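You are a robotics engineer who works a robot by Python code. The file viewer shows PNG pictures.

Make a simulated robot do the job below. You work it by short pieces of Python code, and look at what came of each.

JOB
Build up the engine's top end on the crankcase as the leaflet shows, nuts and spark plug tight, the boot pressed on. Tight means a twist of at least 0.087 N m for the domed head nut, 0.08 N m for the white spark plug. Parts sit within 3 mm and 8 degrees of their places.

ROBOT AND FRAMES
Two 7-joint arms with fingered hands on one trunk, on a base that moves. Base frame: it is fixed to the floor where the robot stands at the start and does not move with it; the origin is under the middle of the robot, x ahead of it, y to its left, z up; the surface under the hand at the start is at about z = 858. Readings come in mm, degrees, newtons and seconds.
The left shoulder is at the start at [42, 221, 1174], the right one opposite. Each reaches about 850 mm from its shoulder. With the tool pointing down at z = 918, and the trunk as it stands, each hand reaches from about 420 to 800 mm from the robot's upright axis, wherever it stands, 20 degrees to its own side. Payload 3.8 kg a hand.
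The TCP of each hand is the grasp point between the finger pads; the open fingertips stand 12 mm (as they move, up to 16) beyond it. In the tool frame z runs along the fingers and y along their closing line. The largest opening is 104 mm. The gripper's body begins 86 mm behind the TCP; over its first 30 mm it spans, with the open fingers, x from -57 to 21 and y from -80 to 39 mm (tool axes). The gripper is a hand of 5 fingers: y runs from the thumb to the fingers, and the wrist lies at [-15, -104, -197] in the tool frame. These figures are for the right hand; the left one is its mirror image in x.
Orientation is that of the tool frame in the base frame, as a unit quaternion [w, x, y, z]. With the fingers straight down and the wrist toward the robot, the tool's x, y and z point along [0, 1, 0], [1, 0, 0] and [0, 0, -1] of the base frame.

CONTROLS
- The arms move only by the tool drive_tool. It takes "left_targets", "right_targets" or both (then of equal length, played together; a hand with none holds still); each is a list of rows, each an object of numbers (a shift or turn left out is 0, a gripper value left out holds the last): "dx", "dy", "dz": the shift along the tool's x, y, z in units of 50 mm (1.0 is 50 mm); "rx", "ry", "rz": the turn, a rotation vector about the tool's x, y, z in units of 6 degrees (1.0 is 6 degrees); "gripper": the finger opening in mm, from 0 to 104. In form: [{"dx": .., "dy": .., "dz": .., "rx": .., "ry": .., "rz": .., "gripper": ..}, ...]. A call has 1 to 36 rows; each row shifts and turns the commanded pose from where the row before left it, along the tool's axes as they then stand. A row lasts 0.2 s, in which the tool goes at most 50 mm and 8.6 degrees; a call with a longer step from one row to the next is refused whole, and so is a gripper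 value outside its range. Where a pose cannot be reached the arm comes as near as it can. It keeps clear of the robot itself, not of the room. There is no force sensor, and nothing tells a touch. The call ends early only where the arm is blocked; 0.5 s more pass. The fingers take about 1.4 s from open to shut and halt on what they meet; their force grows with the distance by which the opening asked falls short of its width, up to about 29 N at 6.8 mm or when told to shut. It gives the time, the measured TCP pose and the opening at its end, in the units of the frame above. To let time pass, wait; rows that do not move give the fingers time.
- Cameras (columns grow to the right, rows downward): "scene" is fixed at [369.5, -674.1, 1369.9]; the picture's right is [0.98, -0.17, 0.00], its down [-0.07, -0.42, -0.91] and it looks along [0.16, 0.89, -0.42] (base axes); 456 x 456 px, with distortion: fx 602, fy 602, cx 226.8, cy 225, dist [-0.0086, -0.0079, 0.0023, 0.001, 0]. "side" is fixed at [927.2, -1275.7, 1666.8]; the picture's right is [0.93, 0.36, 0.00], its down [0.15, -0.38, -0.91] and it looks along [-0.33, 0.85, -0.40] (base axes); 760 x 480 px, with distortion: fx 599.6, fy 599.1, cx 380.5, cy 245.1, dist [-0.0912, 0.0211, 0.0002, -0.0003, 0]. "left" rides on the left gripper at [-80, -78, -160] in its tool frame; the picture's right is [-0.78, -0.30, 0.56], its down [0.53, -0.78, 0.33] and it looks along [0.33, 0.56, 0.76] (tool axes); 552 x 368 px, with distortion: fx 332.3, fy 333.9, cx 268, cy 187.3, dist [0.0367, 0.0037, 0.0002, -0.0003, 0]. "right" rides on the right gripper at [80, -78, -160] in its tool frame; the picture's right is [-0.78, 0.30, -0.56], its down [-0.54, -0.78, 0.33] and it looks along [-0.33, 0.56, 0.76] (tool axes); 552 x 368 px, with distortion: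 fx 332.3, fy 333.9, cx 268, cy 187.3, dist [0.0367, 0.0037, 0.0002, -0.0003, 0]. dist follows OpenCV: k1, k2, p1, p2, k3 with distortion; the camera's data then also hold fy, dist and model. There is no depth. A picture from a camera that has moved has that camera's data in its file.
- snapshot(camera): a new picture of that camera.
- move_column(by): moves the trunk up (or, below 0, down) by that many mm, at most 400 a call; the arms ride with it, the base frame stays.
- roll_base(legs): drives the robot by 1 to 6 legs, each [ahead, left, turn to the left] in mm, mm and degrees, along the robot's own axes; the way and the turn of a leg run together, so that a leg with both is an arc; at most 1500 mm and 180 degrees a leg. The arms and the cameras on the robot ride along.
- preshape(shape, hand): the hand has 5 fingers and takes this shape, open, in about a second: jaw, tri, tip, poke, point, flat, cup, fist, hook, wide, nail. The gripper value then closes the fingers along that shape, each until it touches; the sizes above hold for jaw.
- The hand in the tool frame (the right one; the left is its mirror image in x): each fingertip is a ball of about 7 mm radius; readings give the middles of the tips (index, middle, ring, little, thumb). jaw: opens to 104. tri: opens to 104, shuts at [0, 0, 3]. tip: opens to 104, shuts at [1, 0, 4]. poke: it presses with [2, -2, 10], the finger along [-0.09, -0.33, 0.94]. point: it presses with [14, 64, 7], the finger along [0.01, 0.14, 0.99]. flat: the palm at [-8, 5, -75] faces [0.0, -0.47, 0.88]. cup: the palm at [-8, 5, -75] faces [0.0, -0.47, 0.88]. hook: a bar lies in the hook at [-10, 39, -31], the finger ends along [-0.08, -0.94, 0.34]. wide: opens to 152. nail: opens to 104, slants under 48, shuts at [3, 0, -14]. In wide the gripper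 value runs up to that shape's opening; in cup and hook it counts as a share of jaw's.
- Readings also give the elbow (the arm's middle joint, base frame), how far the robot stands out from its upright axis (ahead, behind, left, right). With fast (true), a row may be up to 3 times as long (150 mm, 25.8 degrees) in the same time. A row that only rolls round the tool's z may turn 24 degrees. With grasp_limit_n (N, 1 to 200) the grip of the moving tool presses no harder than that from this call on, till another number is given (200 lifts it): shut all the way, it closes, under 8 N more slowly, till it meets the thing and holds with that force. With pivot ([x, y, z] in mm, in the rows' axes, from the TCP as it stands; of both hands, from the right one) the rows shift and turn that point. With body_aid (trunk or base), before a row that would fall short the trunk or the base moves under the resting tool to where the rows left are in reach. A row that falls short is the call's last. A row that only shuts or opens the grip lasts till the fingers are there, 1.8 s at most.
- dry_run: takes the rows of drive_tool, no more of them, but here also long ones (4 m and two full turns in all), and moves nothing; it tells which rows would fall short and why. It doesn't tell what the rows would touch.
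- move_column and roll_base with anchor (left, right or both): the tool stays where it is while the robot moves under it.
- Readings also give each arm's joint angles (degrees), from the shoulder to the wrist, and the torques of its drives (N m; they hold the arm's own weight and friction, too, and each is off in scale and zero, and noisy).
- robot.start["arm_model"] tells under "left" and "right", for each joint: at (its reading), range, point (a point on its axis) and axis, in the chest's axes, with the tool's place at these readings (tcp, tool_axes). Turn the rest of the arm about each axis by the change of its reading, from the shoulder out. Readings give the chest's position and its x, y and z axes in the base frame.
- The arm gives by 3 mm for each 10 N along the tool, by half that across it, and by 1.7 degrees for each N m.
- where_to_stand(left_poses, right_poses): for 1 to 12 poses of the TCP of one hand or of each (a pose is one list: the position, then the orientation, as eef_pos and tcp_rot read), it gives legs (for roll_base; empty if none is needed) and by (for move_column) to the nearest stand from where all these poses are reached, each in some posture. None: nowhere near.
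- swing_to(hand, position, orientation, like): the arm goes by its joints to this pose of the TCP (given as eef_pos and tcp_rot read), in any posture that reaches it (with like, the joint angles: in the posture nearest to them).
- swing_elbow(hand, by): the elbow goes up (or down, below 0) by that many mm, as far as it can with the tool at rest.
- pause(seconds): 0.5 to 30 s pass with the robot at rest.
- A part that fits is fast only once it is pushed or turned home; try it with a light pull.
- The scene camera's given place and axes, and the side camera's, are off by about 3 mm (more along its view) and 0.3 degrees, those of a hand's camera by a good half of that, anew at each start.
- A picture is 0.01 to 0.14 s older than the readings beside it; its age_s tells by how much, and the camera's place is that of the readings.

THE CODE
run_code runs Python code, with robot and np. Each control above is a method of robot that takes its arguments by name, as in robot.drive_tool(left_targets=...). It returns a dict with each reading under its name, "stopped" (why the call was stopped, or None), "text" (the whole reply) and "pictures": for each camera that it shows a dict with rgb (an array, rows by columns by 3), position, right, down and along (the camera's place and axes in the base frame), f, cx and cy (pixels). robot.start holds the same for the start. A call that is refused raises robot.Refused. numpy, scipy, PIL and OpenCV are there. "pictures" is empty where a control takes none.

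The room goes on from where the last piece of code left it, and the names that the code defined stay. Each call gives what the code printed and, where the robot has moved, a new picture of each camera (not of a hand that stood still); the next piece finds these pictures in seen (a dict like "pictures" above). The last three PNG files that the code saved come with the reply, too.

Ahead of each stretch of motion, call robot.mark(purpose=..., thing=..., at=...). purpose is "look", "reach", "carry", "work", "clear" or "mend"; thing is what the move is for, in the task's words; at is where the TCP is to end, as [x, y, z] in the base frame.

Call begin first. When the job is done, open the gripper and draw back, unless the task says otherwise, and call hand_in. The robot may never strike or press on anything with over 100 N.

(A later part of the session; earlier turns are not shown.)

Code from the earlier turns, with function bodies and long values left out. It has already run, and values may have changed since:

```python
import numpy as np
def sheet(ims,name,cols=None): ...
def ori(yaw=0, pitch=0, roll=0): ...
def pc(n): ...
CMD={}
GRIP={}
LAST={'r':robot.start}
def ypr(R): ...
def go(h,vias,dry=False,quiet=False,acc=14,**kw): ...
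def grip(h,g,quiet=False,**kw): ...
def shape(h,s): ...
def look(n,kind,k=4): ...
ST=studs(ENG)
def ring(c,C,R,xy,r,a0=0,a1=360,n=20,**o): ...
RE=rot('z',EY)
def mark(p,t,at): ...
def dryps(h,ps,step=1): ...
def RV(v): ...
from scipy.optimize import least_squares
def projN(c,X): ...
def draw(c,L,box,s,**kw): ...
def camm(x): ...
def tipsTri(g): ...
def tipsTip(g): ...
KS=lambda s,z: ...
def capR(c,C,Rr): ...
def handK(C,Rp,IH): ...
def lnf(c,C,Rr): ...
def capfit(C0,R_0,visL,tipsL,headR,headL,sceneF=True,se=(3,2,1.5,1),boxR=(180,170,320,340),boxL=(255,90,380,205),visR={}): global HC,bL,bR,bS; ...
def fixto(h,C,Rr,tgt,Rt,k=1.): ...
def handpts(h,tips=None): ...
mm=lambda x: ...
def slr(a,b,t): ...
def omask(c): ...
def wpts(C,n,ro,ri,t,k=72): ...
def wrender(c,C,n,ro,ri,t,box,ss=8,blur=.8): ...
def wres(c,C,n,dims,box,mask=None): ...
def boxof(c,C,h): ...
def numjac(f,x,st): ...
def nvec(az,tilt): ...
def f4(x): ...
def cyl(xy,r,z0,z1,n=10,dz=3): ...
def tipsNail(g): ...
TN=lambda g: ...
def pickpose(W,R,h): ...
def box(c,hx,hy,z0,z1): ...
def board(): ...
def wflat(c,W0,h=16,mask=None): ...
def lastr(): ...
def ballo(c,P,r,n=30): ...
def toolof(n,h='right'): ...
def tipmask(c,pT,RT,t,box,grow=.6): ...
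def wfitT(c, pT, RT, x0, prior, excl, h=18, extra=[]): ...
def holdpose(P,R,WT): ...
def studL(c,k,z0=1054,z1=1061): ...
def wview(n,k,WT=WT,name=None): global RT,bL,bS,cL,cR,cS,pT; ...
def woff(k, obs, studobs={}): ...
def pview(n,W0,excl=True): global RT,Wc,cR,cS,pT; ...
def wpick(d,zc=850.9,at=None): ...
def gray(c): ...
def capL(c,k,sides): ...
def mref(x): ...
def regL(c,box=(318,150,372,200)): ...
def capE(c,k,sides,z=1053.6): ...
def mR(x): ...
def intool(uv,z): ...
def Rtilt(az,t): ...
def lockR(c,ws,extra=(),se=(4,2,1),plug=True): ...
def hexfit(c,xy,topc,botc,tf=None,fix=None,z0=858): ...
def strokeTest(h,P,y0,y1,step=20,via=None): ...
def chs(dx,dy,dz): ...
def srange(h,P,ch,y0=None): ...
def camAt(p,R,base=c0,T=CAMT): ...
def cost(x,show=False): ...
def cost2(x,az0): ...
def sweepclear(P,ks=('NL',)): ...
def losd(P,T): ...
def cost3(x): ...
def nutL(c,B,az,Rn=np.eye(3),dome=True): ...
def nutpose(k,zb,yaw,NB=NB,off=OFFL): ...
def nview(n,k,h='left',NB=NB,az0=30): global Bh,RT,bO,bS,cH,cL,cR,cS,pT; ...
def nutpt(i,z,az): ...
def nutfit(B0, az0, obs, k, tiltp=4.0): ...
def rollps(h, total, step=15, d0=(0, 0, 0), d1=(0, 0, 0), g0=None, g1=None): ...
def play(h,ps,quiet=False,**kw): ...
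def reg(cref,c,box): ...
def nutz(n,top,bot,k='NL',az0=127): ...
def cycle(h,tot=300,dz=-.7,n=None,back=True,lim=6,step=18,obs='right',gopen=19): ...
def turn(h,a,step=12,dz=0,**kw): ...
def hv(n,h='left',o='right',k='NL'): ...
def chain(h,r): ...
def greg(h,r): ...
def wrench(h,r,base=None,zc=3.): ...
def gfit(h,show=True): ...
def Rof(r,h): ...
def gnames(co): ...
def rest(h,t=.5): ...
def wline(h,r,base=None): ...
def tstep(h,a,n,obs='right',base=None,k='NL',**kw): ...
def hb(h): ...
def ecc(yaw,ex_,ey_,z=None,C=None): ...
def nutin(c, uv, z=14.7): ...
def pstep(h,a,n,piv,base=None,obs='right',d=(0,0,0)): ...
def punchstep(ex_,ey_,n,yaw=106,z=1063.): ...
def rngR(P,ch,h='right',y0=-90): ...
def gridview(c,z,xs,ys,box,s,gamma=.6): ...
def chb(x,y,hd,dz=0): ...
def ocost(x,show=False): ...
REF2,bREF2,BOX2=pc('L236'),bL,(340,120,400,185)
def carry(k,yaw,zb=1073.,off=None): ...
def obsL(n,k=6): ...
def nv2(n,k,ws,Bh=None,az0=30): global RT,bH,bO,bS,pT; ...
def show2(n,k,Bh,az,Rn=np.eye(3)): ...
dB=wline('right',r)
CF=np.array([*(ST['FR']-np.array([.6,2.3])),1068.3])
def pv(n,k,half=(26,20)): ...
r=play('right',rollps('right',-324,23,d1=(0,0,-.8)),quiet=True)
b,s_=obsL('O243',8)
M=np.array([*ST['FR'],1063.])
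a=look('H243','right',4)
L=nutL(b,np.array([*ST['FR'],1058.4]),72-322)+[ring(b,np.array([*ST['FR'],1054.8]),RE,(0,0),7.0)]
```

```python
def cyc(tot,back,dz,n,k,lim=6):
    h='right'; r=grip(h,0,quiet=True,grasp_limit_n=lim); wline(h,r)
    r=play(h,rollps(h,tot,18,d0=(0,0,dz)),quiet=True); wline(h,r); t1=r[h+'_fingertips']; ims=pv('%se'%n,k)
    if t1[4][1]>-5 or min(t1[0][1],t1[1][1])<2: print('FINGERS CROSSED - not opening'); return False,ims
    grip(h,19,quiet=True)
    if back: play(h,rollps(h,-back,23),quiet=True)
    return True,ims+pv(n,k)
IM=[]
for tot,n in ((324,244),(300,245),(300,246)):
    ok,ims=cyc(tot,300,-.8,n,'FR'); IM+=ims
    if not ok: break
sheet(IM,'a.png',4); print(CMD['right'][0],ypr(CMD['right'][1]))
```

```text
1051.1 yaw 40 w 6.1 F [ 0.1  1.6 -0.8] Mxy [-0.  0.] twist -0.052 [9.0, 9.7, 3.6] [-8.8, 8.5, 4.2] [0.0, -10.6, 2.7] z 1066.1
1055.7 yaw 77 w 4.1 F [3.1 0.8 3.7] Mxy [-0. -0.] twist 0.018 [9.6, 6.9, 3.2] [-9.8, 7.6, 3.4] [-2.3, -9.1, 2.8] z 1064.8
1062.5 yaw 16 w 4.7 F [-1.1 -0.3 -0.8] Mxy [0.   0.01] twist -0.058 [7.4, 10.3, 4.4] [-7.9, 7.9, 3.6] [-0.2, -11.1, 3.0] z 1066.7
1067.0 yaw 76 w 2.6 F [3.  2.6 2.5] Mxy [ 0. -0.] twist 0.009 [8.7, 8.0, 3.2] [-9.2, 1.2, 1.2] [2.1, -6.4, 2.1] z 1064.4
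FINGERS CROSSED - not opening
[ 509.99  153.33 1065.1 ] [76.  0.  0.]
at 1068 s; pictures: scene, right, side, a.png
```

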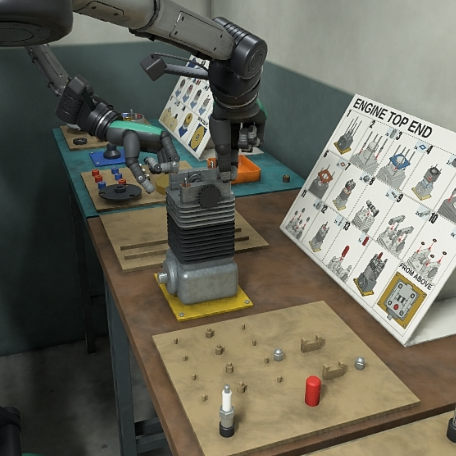

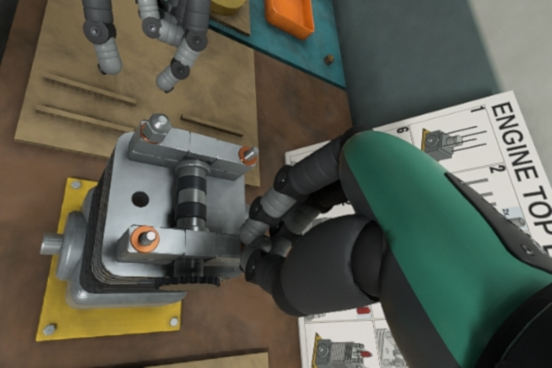

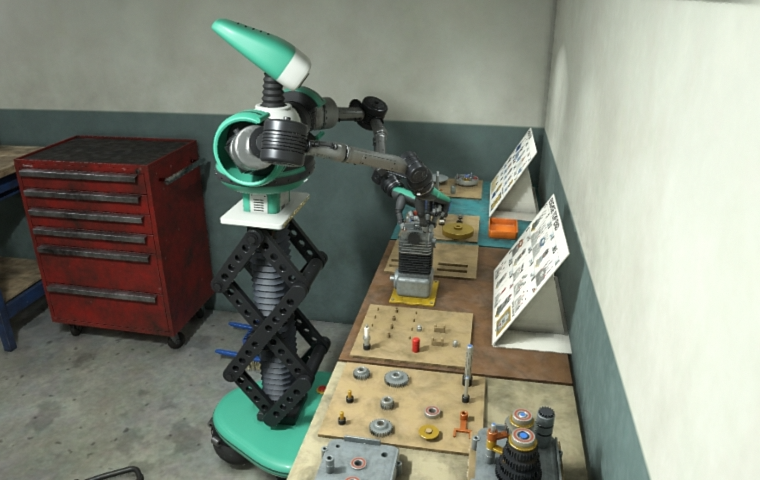

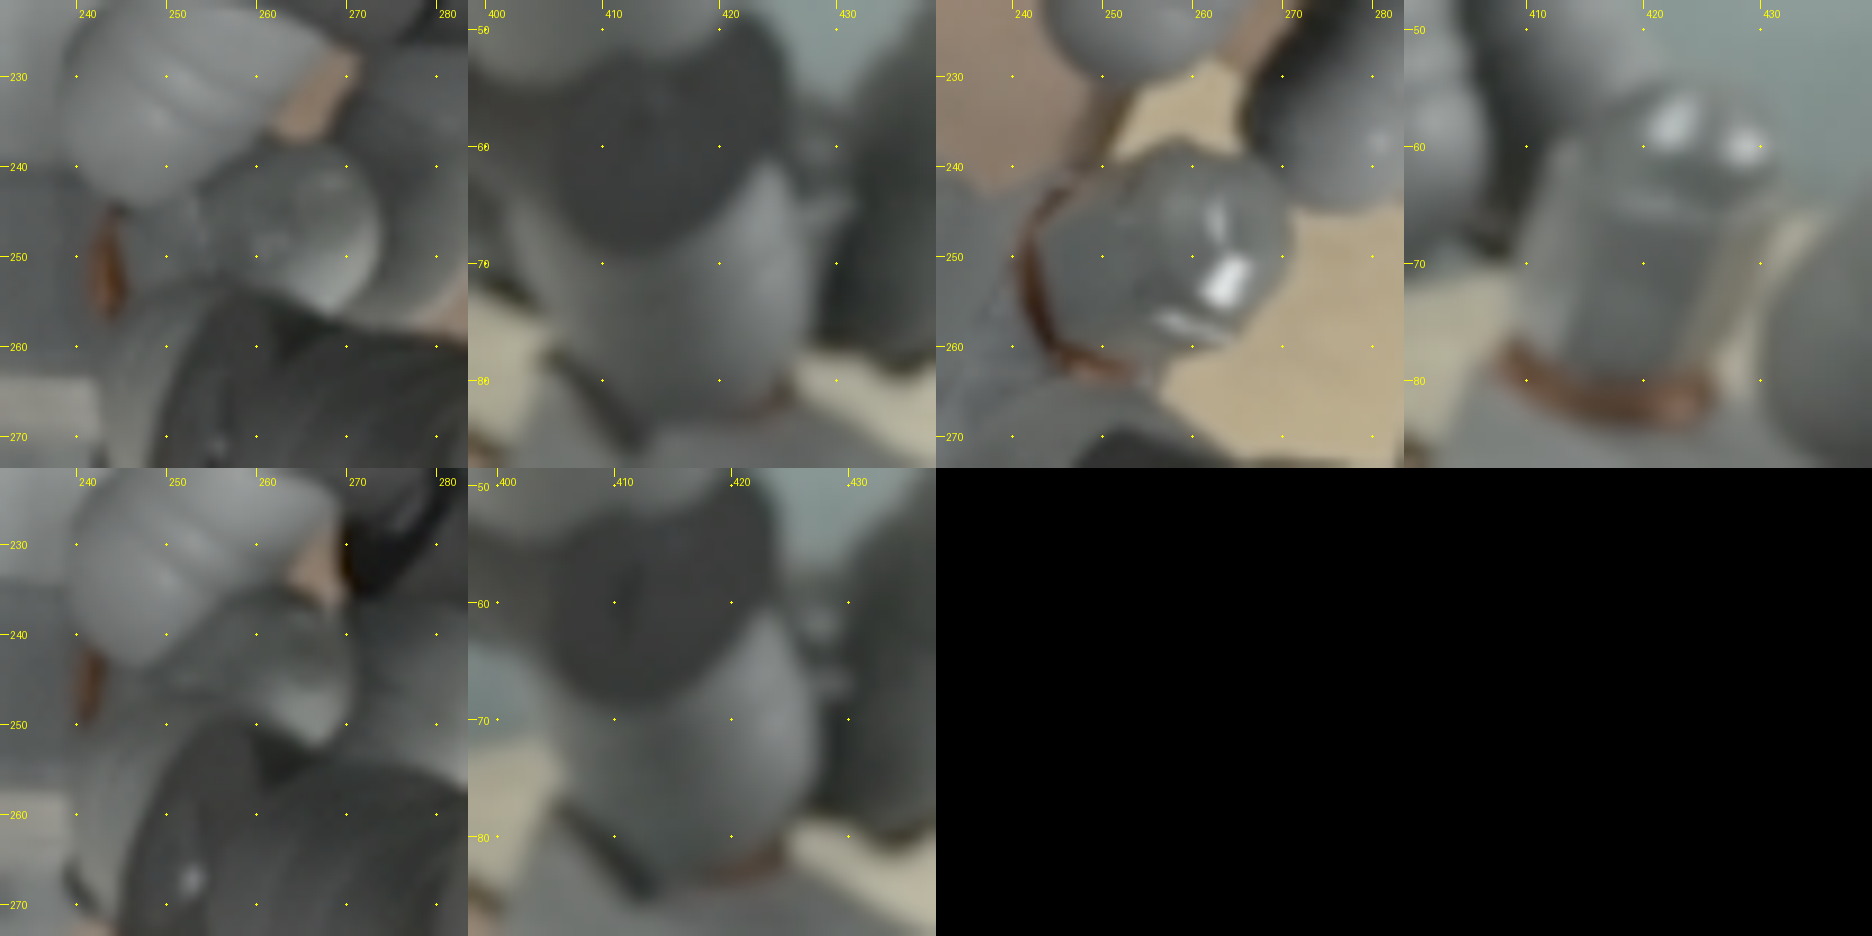

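```python
grip('right',19,quiet=True); r=play('right',rollps('right',-300,23,d1=(.7,-.8,0)),quiet=True); wline('right',r)
def nutpic(n,k,zs,az):
    b,s_=obsL('O%s'%n,8); M=np.array([*ST[k],1063.]); a=look('H%s'%n,'right',4); out=[draw(a,[],(232,222,284,274),9,gamma=.6),draw(b,[],tuple(boxof(b,M,20)),11.7,gamma=.6)]
    for z in zs:
        L=nutL(b,np.array([*ST[k],z]),az)+[ring(b,np.array([*ST[k],1054.8]),RE,(0,0),7.0)]; out.append(draw(b,[(l[0],l[1]) for l in L],tuple(boxof(b,M,20)),11.7,gamma=.6))
    return out
sheet(nutpic(247,'FR',(1056.7,1057.6),50),'a.png',4)
```

```text
1072.8 yaw 17 w 16.8 F [0.3 0.4 1.2] Mxy [ 0. -0.] twist -0.032 [9.2, 15.7, 3.8] [-8.3, 16.9, 4.4] [0.8, -17.5, 3.7] z 1065.6
at 1073 s; pictures: scene, right, side, a.png
```

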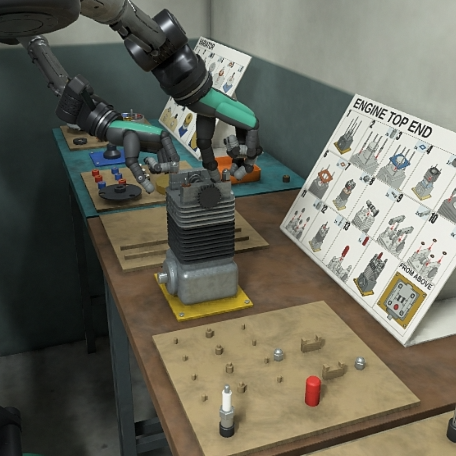

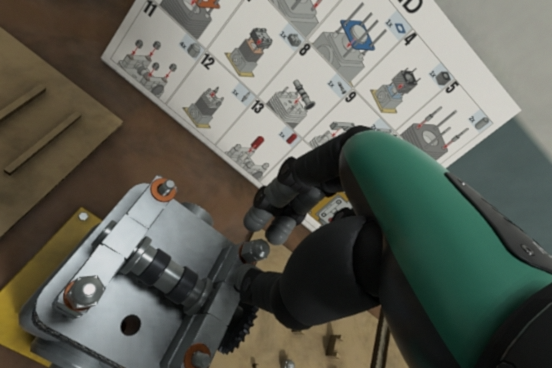

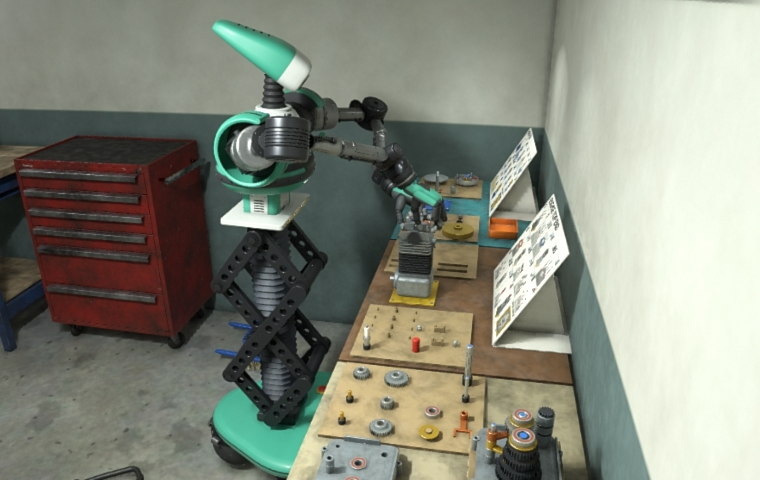

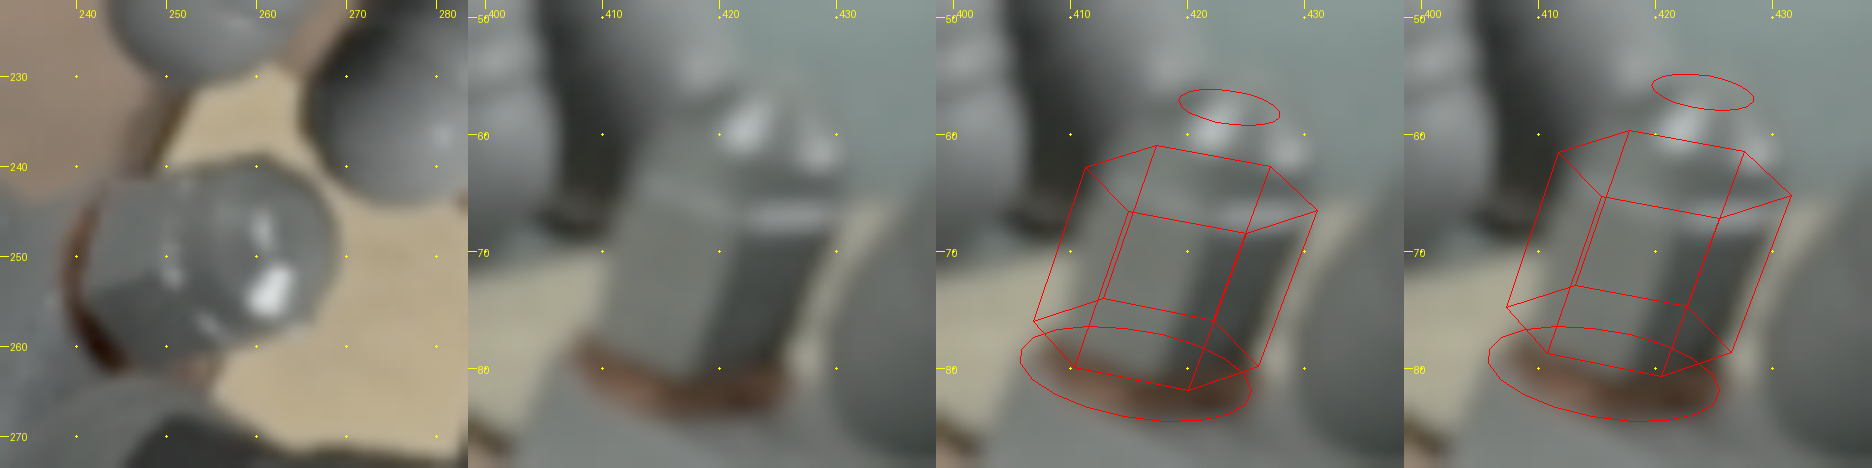

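```python
ok,IM=cyc(300,300,-.3,248,'FR')
if ok:
    r=grip('right',0,quiet=True,grasp_limit_n=6); wline('right',r); IM+=pv('249a','FR')
    r=play('right',rollps('right',120,15,d0=(0,0,-.3)),quiet=True); wline('right',r); IM+=pv('249b','FR')
sheet(IM,'a.png',4); print(CMD['right'][0],ypr(CMD['right'][1]))
```

```text
1073.9 yaw 16 w 5.7 F [-0.6 -1.5  0.4] Mxy [-0.  0.] twist -0.088 [9.3, 7.1, 4.2] [-9.2, 7.6, 4.0] [-0.4, -13.9, 3.4] z 1065.5
1078.5 yaw 76 w 2.9 F [-2.2 -2.2  3.1] Mxy [ 0.01 -0.01] twist 0.017 [7.6, 0.6, 3.2] [-8.6, 6.7, 2.9] [-1.4, -9.1, 1.6] z 1065.3
FINGERS CROSSED - not opening
[ 510.69  152.53 1064.8 ] [76.  0.  0.]
at 1078 s; pictures: scene, right, side, a.png
```

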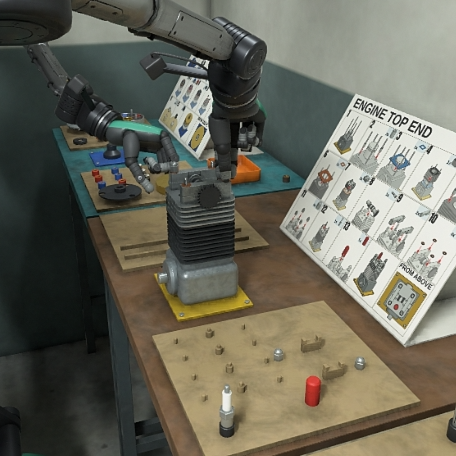

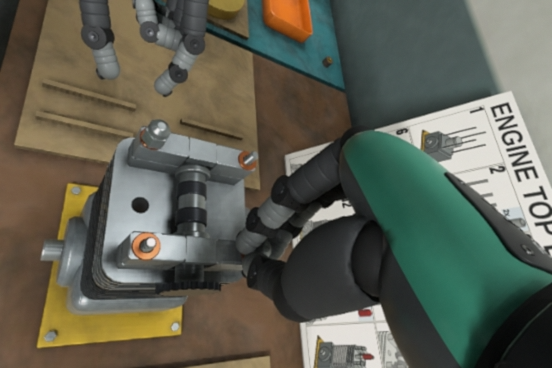

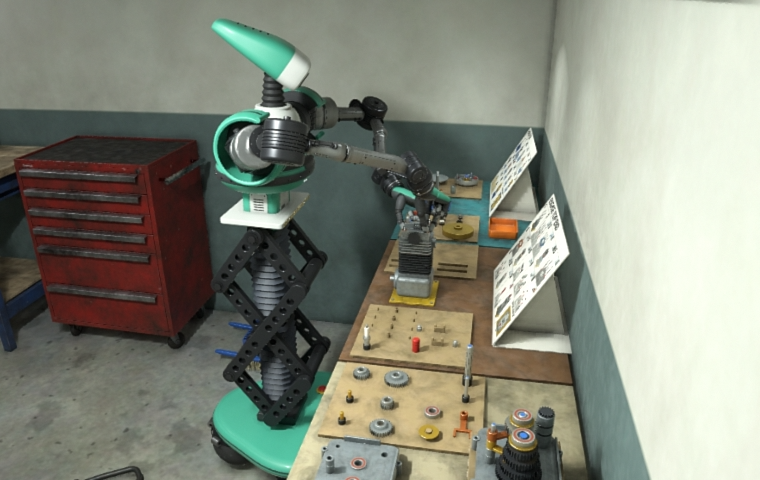

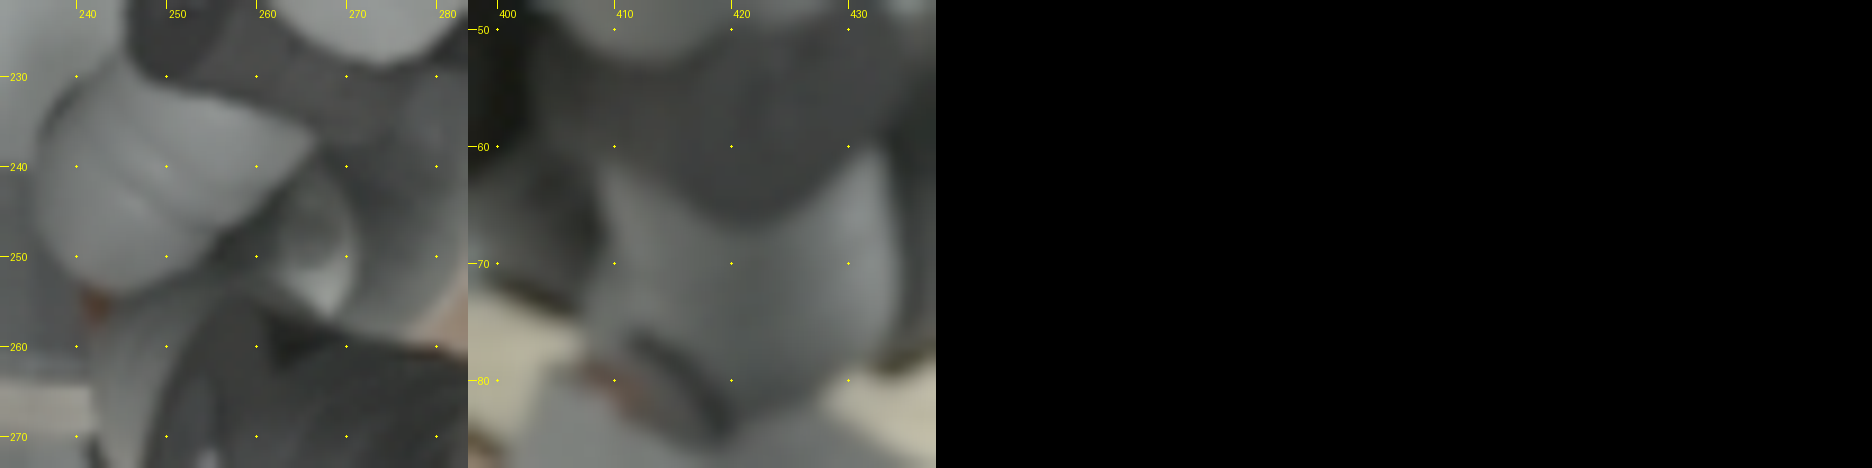

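```python
grip('right',19,quiet=True); r=play('right',rollps('right',-300,23,d1=(-.3,.4,0)),quiet=True); wline('right',r)
IM=nutpic(250,'FR',(1055.4,1055.9),50)
for n in ('O243','O244','O247','O250'):
    c=pc(n); s1=reg(pc('O243'),c,(400,80,436,100)); s2=reg(pc('O243'),c,(419,52,432,62)); s3=reg(REF2,c,BOX2); print(n,'cap',s1.round(2),'dome',s2.round(2),'box',s3.round(2))
    IM.append(draw(c,[],(400+s1[0],50+s1[1],440+s1[0],90+s1[1]),11.7,gamma=.6))
sheet(IM,'a.png',4)
```

```text
1083.7 yaw 17 w 19.5 F [-0.3 -0.5  1.6] Mxy [0. 0.] twist -0.024 [9.5, 15.5, 5.0] [-8.8, 18.1, 4.2] [0.2, -16.7, 2.4] z 1064.1
O243 cap [0. 0.] dome [0. 0.] box [-1.18  0.13]
O244 cap [0.49 0.15] dome [-0.29  1.3 ] box [-0.89  0.71]
O247 cap [0.8  0.29] dome [-0.49  2.63] box [-1.83  1.29]
O250 cap [0.15 0.28] dome [-1.6   3.78] box [-2.67  0.74]
at 1084 s; pictures: scene, right, side, a.png
```

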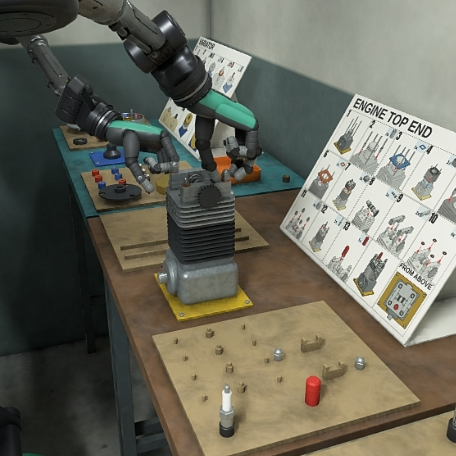

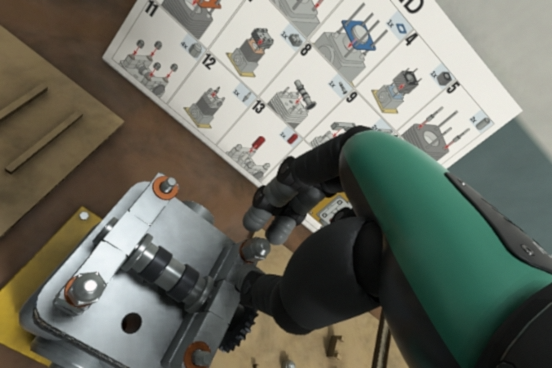

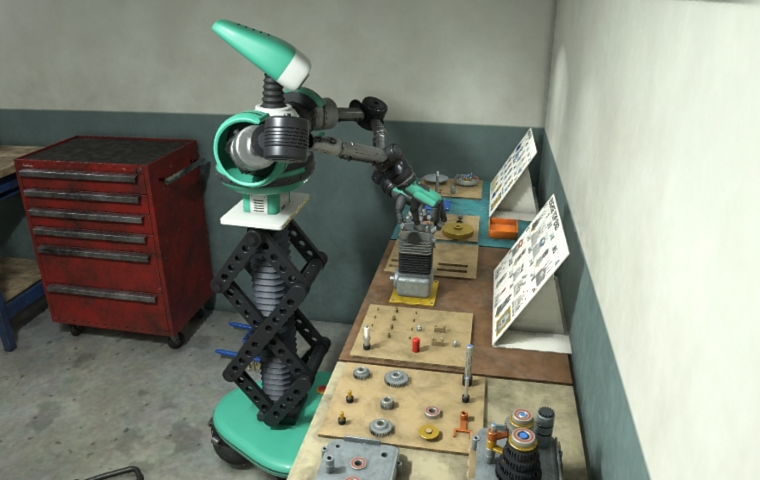

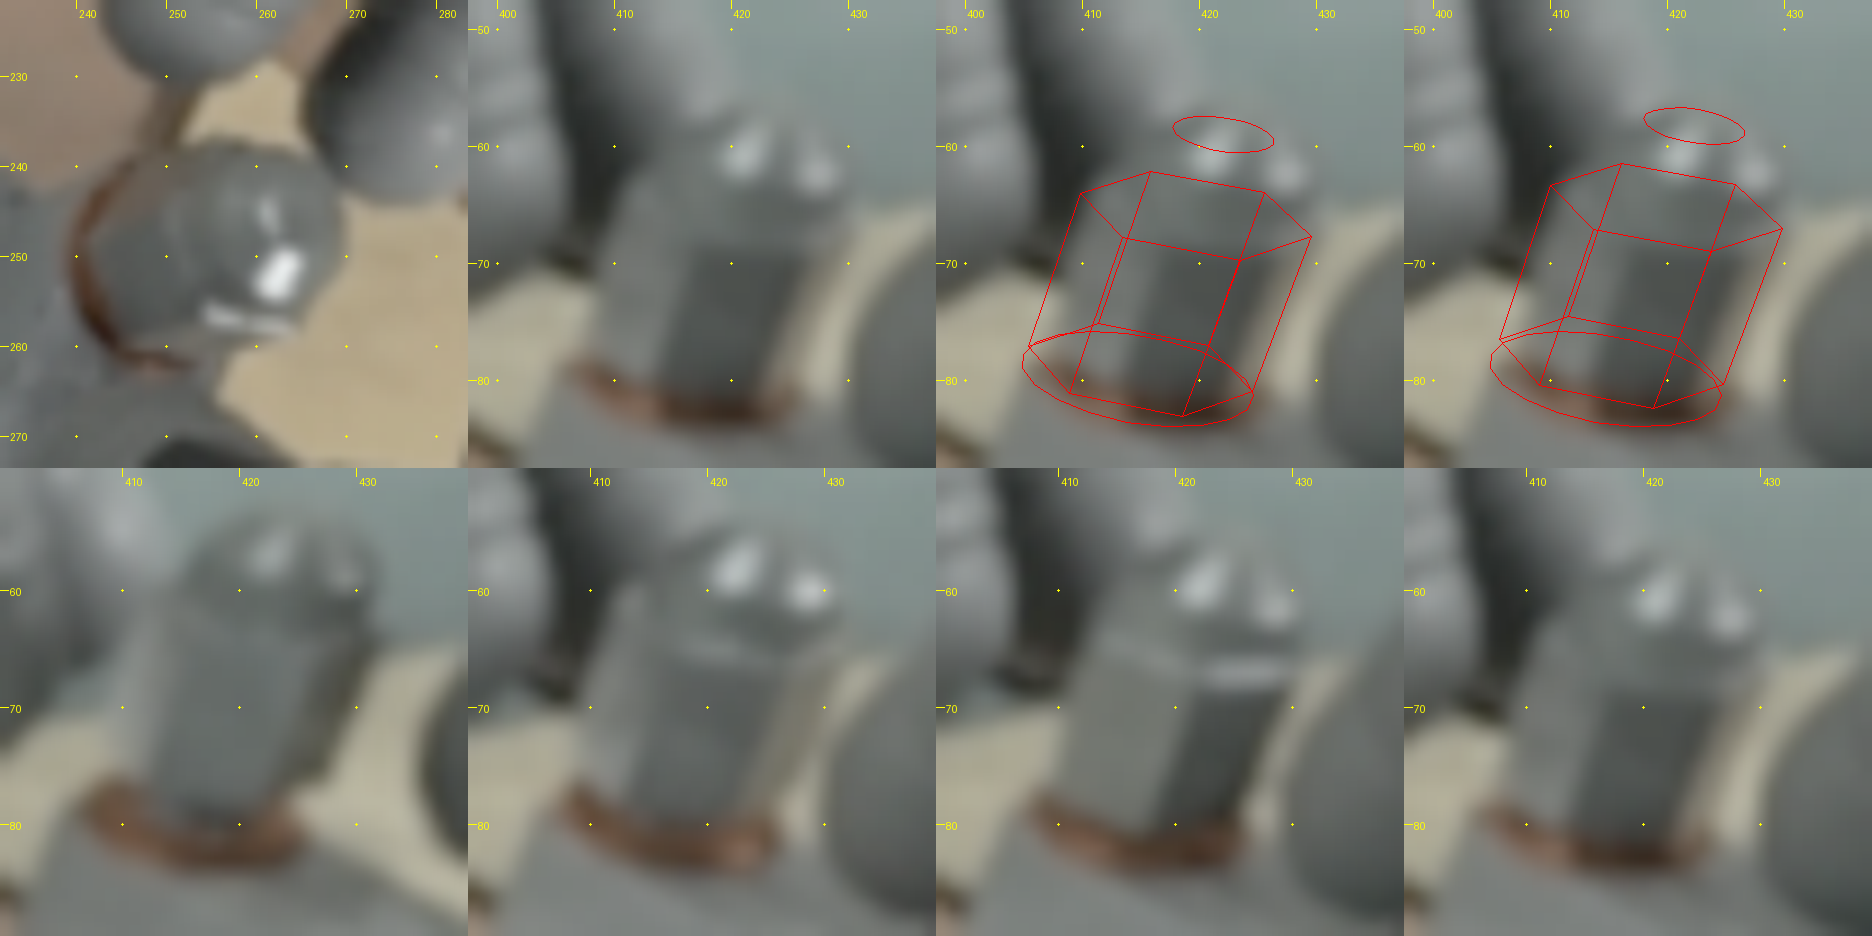

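```python
CMDz=CMD['right'][0][2]
r=grip('right',0,quiet=True,grasp_limit_n=6); wline('right',r); IM=pv('251a','FR')
r=play('right',rollps('right',120,15,d0=(0,0,.5)),quiet=True); wline('right',r); IM+=pv('251b','FR')
t=r['right_fingertips']
if min(t[0][1],t[1][1])>4:
    r=play('right',rollps('right',60,12),quiet=True); wline('right',r); IM+=pv('251c','FR')
sheet(IM[::2]+IM[1::2],'a.png',len(IM)//2); print(CMD['right'][0],ypr(CMD['right'][1]))
```

```text
1084.9 yaw 17 w 0.1 F [0.  4.7 6.6] Mxy [-0. -0.] twist -0.02 [8.7, 3.5, 3.8] [-8.9, 4.4, 4.4] [-0.7, -6.9, 3.7] z 1065.7
1088.0 yaw -104 w 0.1 F [0.8 8.9 1.2] Mxy [-0.  0.] twist 0.005 [7.7, -2.4, 1.9] [-10.5, -3.1, -0.4] [0.7, -3.7, 2.9] z 1063.8
[ 510.39  152.93 1065.3 ] [-104.    0.    0.]
at 1088 s; pictures: scene, right, side, a.png
```

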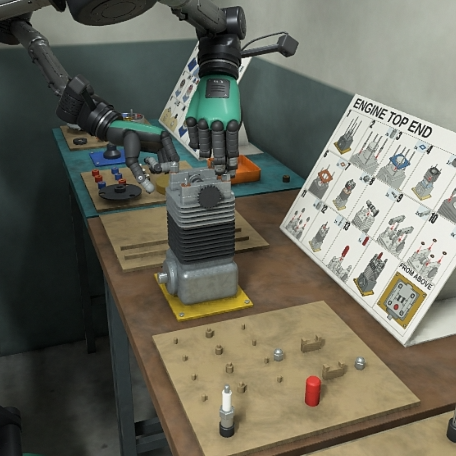

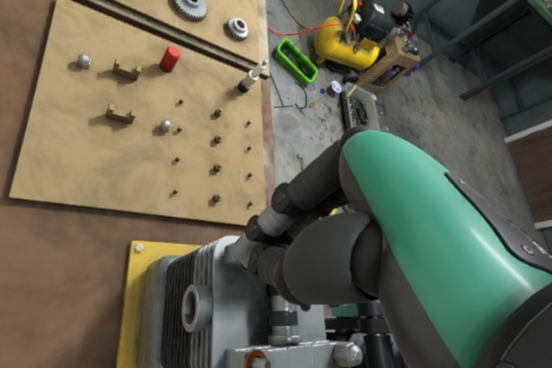

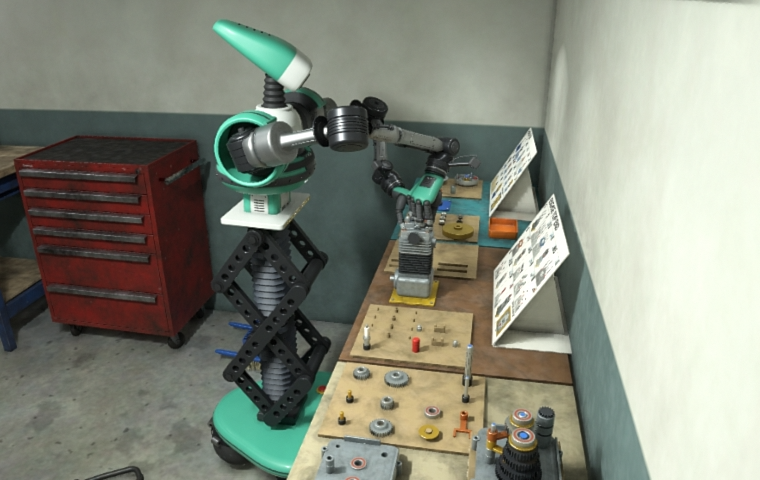

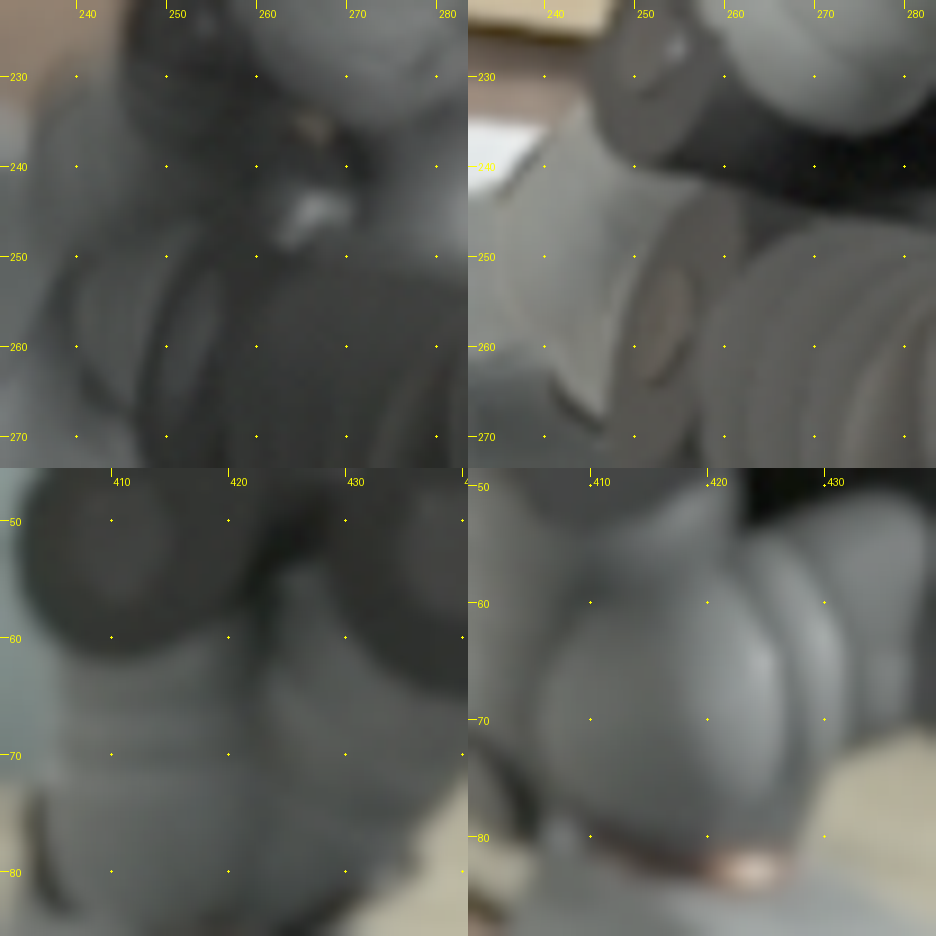

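```python
p=CMD['right'][0].copy(); mark('mend','domed head nut',p+[0,0,23])
r=go('right',[dict(p=p+[0,0,11],g=0,v=5),dict(p=p+[0,0,23],g=24,v=8)],quiet=True); wline('right',r)
r=play('right',rollps('right',-120,23),quiet=True)
shape('right','tip'); r=grip('right',26,quiet=True); wline('right',r)
a=look('H252','right',6); b,s_=obsL('O252',8); M=np.array([*ST['FR'],1063.])
s1=reg(pc('O243'),pc('O252'),(400,80,436,100)); print('cap',s1,'dome',reg(pc('O250'),pc('O252'),(418,56,431,66)))
sheet([draw(a,[],tuple(boxof(a,M,25)),11,gamma=.6),draw(b,[],tuple(boxof(b,M,20)),14,gamma=.6)],'a.png',2)
```

```text
1089.3 yaw -104 w 22.2 F [-0.1 -0.1 -1.3] Mxy [ 0. -0.] twist 0.028 [9.0, 19.2, 4.0] [-8.0, 19.5, 4.8] [0.1, -19.7, 2.8] z 1086.6
right t 1092.7 cmd [ 510.39  152.93 1088.3 ] read-cmd [-0.19  1.77 -1.1 ] rot [ 0.05 -0.32  0.1 ] ypr [16.1  -0.32 -0.05] w 97.4 stop None
   q [124.7, 53.5, -123.8, 121.7, -113.4, 57.6, -109.1] tq [10.7, -4.15, 5.89, -2.67, -0.51, -0.26, -0.11] chest [-6.2, 209.1, 1272.5]
   tips [[1.1, 57.9, 3.2], [-9.1, -3.0, -44.2], [-25.0, -8.1, -55.0], [-36.7, -8.7, -62.0], [-0.4, -58.3, 2.2]]
1094.7 yaw 16 w 25.2 F [-0.  -0.3 -0.6] Mxy [0. 0.] twist -0.029 [-0.5, 20.4, 5.1] [-9.4, -4.1, -46.4] [-0.2, -21.1, 3.2] z 1087.2
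cap [-0.56  0.17] dome [0.1  0.69]
at 1095 s; pictures: scene, right, side, a.png
```

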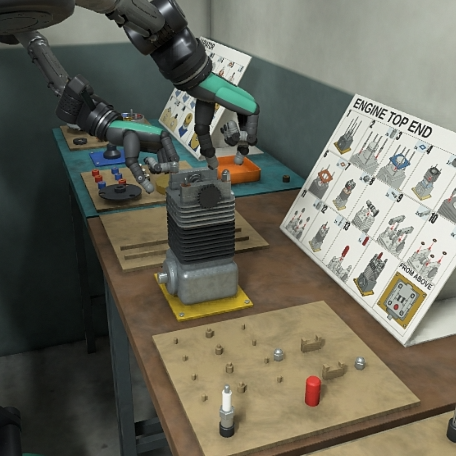

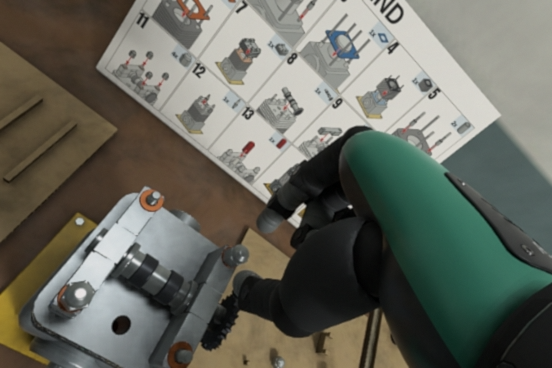

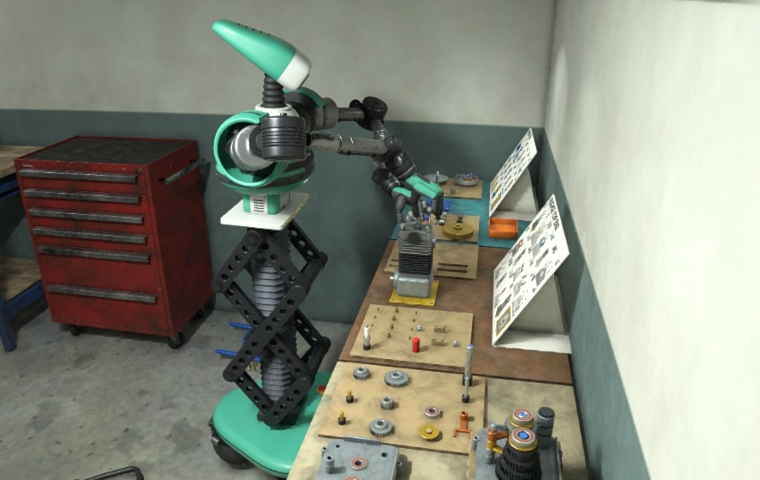

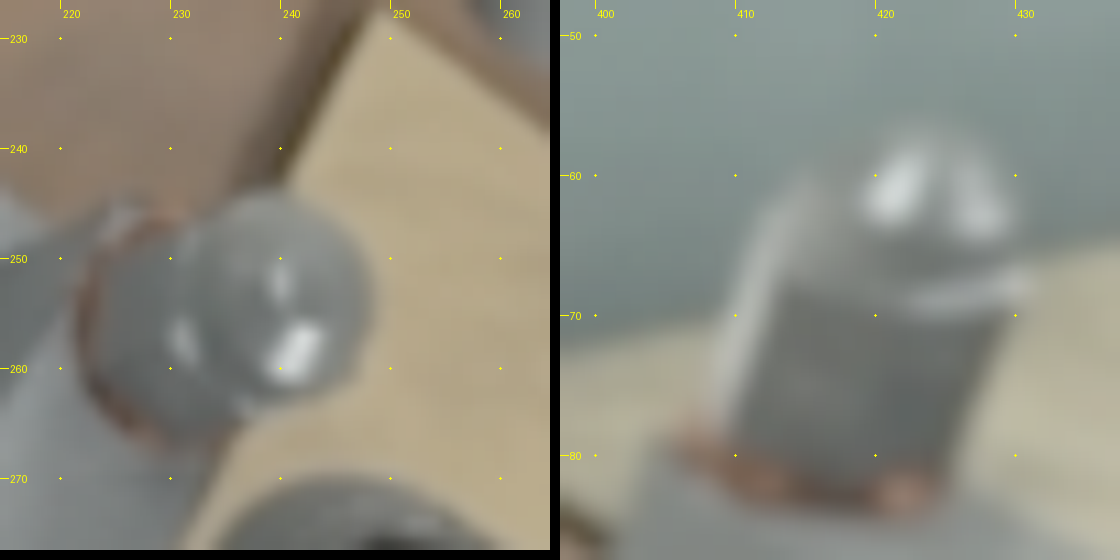

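```python
def nutaz(k,obs,zb=1055.4):
    def f(x):
        r=[]
        for j,(c,pts) in enumerate(obs):
            U=projN(c,np.array([*ST[k],zb])+np.array([nutpt(i,9.8,x[0]) for i in range(6)]))+x[1+2*j:3+2*j]
            for q in pts: d=U-q; r+=list(d[np.argmin(np.hypot(*d.T))])
        return np.r_[r,x[1:]*.3]
    s=min((least_squares(f,[a]+[0,0]*len(obs)) for a in(0,15,30,45)),key=lambda s:s.cost); print('flat normal',round((s.x[0]+30)%60,1),'shift',s.x[1:].round(1),'res',s.fun[:-2*len(obs)].round(1)); return (s.x[0]+30)%60
fn=nutaz('FR',[(b,[(413.3,67.3),(422.7,69.3),(430.5,67.5)])])
bH,_=lockR(a,['FL']); fn2=nutaz('FR',[(bH,[(231.3,248),(231.3,258),(237,264.3)])])
pT,RT=toolof('H252','right'); print(pT+bH['position']-a['position']-CMD['right'][0])
```

```text
flat normal 12.5 shift [ 0.6 -0.3] res [-0.1 -0.3  0.3  0.  -0.3  0.3]
fit [ 1.81 -0.42  1.02 -0.03 -0.03  0.05] sd [0.57 0.49 0.89 0.12 0.12 0.13]
 line res [-0.05, 0.07]
flat normal 3.3 shift [-0.6 -0. ] res [ 0.  -1.  -1.1  0.   1.1  1. ]
[ 1.06  0.92 -1.56]
at 1095 s; pictures: none, as the robot has not moved
```

```python
def nutin(n,k,ws):
    c=look(n,'right',6); bH,_=lockR(c,ws); pT,RT=toolof(n,'right'); pT=pT+bH['position']-c['position']
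    v=RT.T@(np.array([*ST[k],1061.])-pT); print('stud in tool',v[:2].round(1),'tcp z',pT[2].round(1),'off',(pT-CMD['right'][0]).round(1)); return bH,v
CF=np.array([510.3,154.0,1063.9]); mark('work','domed head nut',CF)
r=go('right',[dict(p=CF+[0,0,7],R=ori(12,0),v=9),dict(p=CF,v=4)],quiet=True); r=rest('right'); dB=wline('right',r)
bH,v=nutin('H253','FR',['FL'])
sheet([draw(bH,[],(232,222,284,274),11,gamma=.6),draw(bH,nutL(bH,np.array([*ST['FR'],1055.4]),42.5),(232,222,284,274),11,gamma=.6)],'a.png',2)
```

```text
1096.5 yaw 13 w 26.5 F [-0.   1.3  5.7] Mxy [-0.  0.] twist -0.051 [-0.5, 20.4, 5.1] [-8.3, -4.1, -46.3] [0.4, -20.8, 1.6] z 1064.1
fit [ 0.13 -1.4  -0.04 -0.09 -0.    0.27] sd [0.5  0.63 0.74 0.16 0.12 0.27]
 line res [-0.38, -0.03]
stud in tool [ 0.1 -1.9] tcp z 1063.6 off [ 2.2  2.  -0.3]
at 1097 s; pictures: scene, right, side, a.png
```

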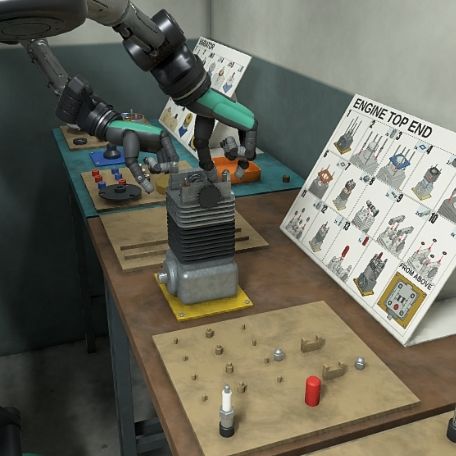

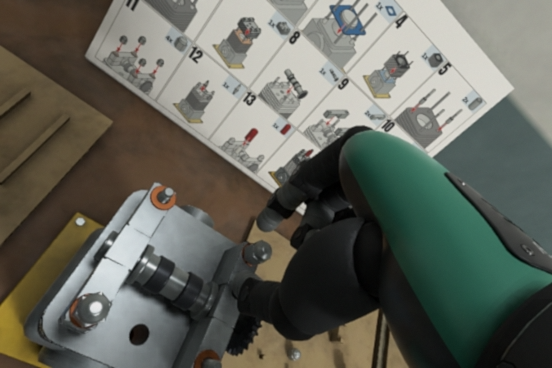

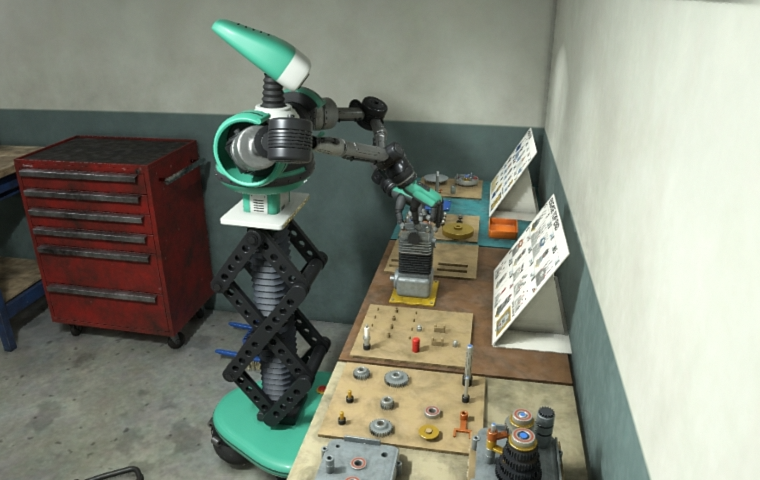

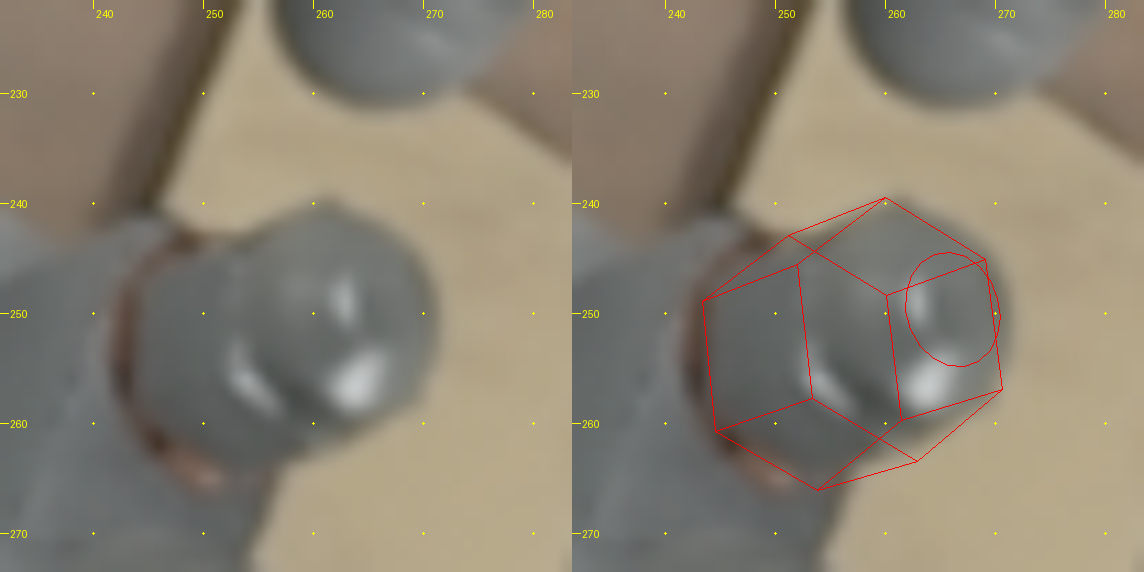

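```python
R=CMD['right'][1]; go('right',[dict(p=CMD['right'][0]+R@[0,-1.6,0]+[0,0,1.5],g=20,v=3)],quiet=True)
def st2(a,n,k,piv=(0,0,0),d=(0,0,0),base=None,**kw):
    h='right'
    if a or np.any(d):
        p,R=CMD[h]; c=p+R@np.array(piv,float); m=max(1,int(np.ceil(abs(a)/(8 if (np.any(piv) or np.any(d)) else 12)))); ps=[]
        for i in range(m):
            Rz=RV([0,0,-a*(i+1)/m]); ps.append((c+Rz@(p-c)+R@np.array(d,float)*(i+1)/m,Rz@R,GRIP[h]))
        play(h,ps,quiet=True,**kw)
    r=rest(h); wline(h,r,base); return pv(n,k)
def okp():
    t=LAST['r']['right_fingertips']; return t[0][1]-t[4][1]>11.5 and abs(t[0][0])<5 and abs(t[4][0])<5
grip('right',0,quiet=True,grasp_limit_n=10); IM=st2(0,'254a','FR')
for n in 'bcd':
    if okp(): IM+=st2(24,'254'+n,'FR')
sheet(IM[::2]+IM[1::2],'a.png',len(IM)//2)
```

```text
1099.2 yaw 13 w 0.1 F [-2.  -3.2  2.7] Mxy [0. 0.] twist -0.009 [2.0, 5.1, 3.8] [-8.6, -3.3, -52.1] [-3.9, -9.5, 1.6] z 1066.6
1101.0 yaw -12 w 0.1 F [-2.8 -2.6  3.3] Mxy [-0. -0.] twist -0.009 [2.3, 4.9, 5.2] [-8.5, -1.9, -59.0] [-5.6, -8.3, 2.7] z 1065.5
at 1101 s; pictures: scene, right, side, a.png
```

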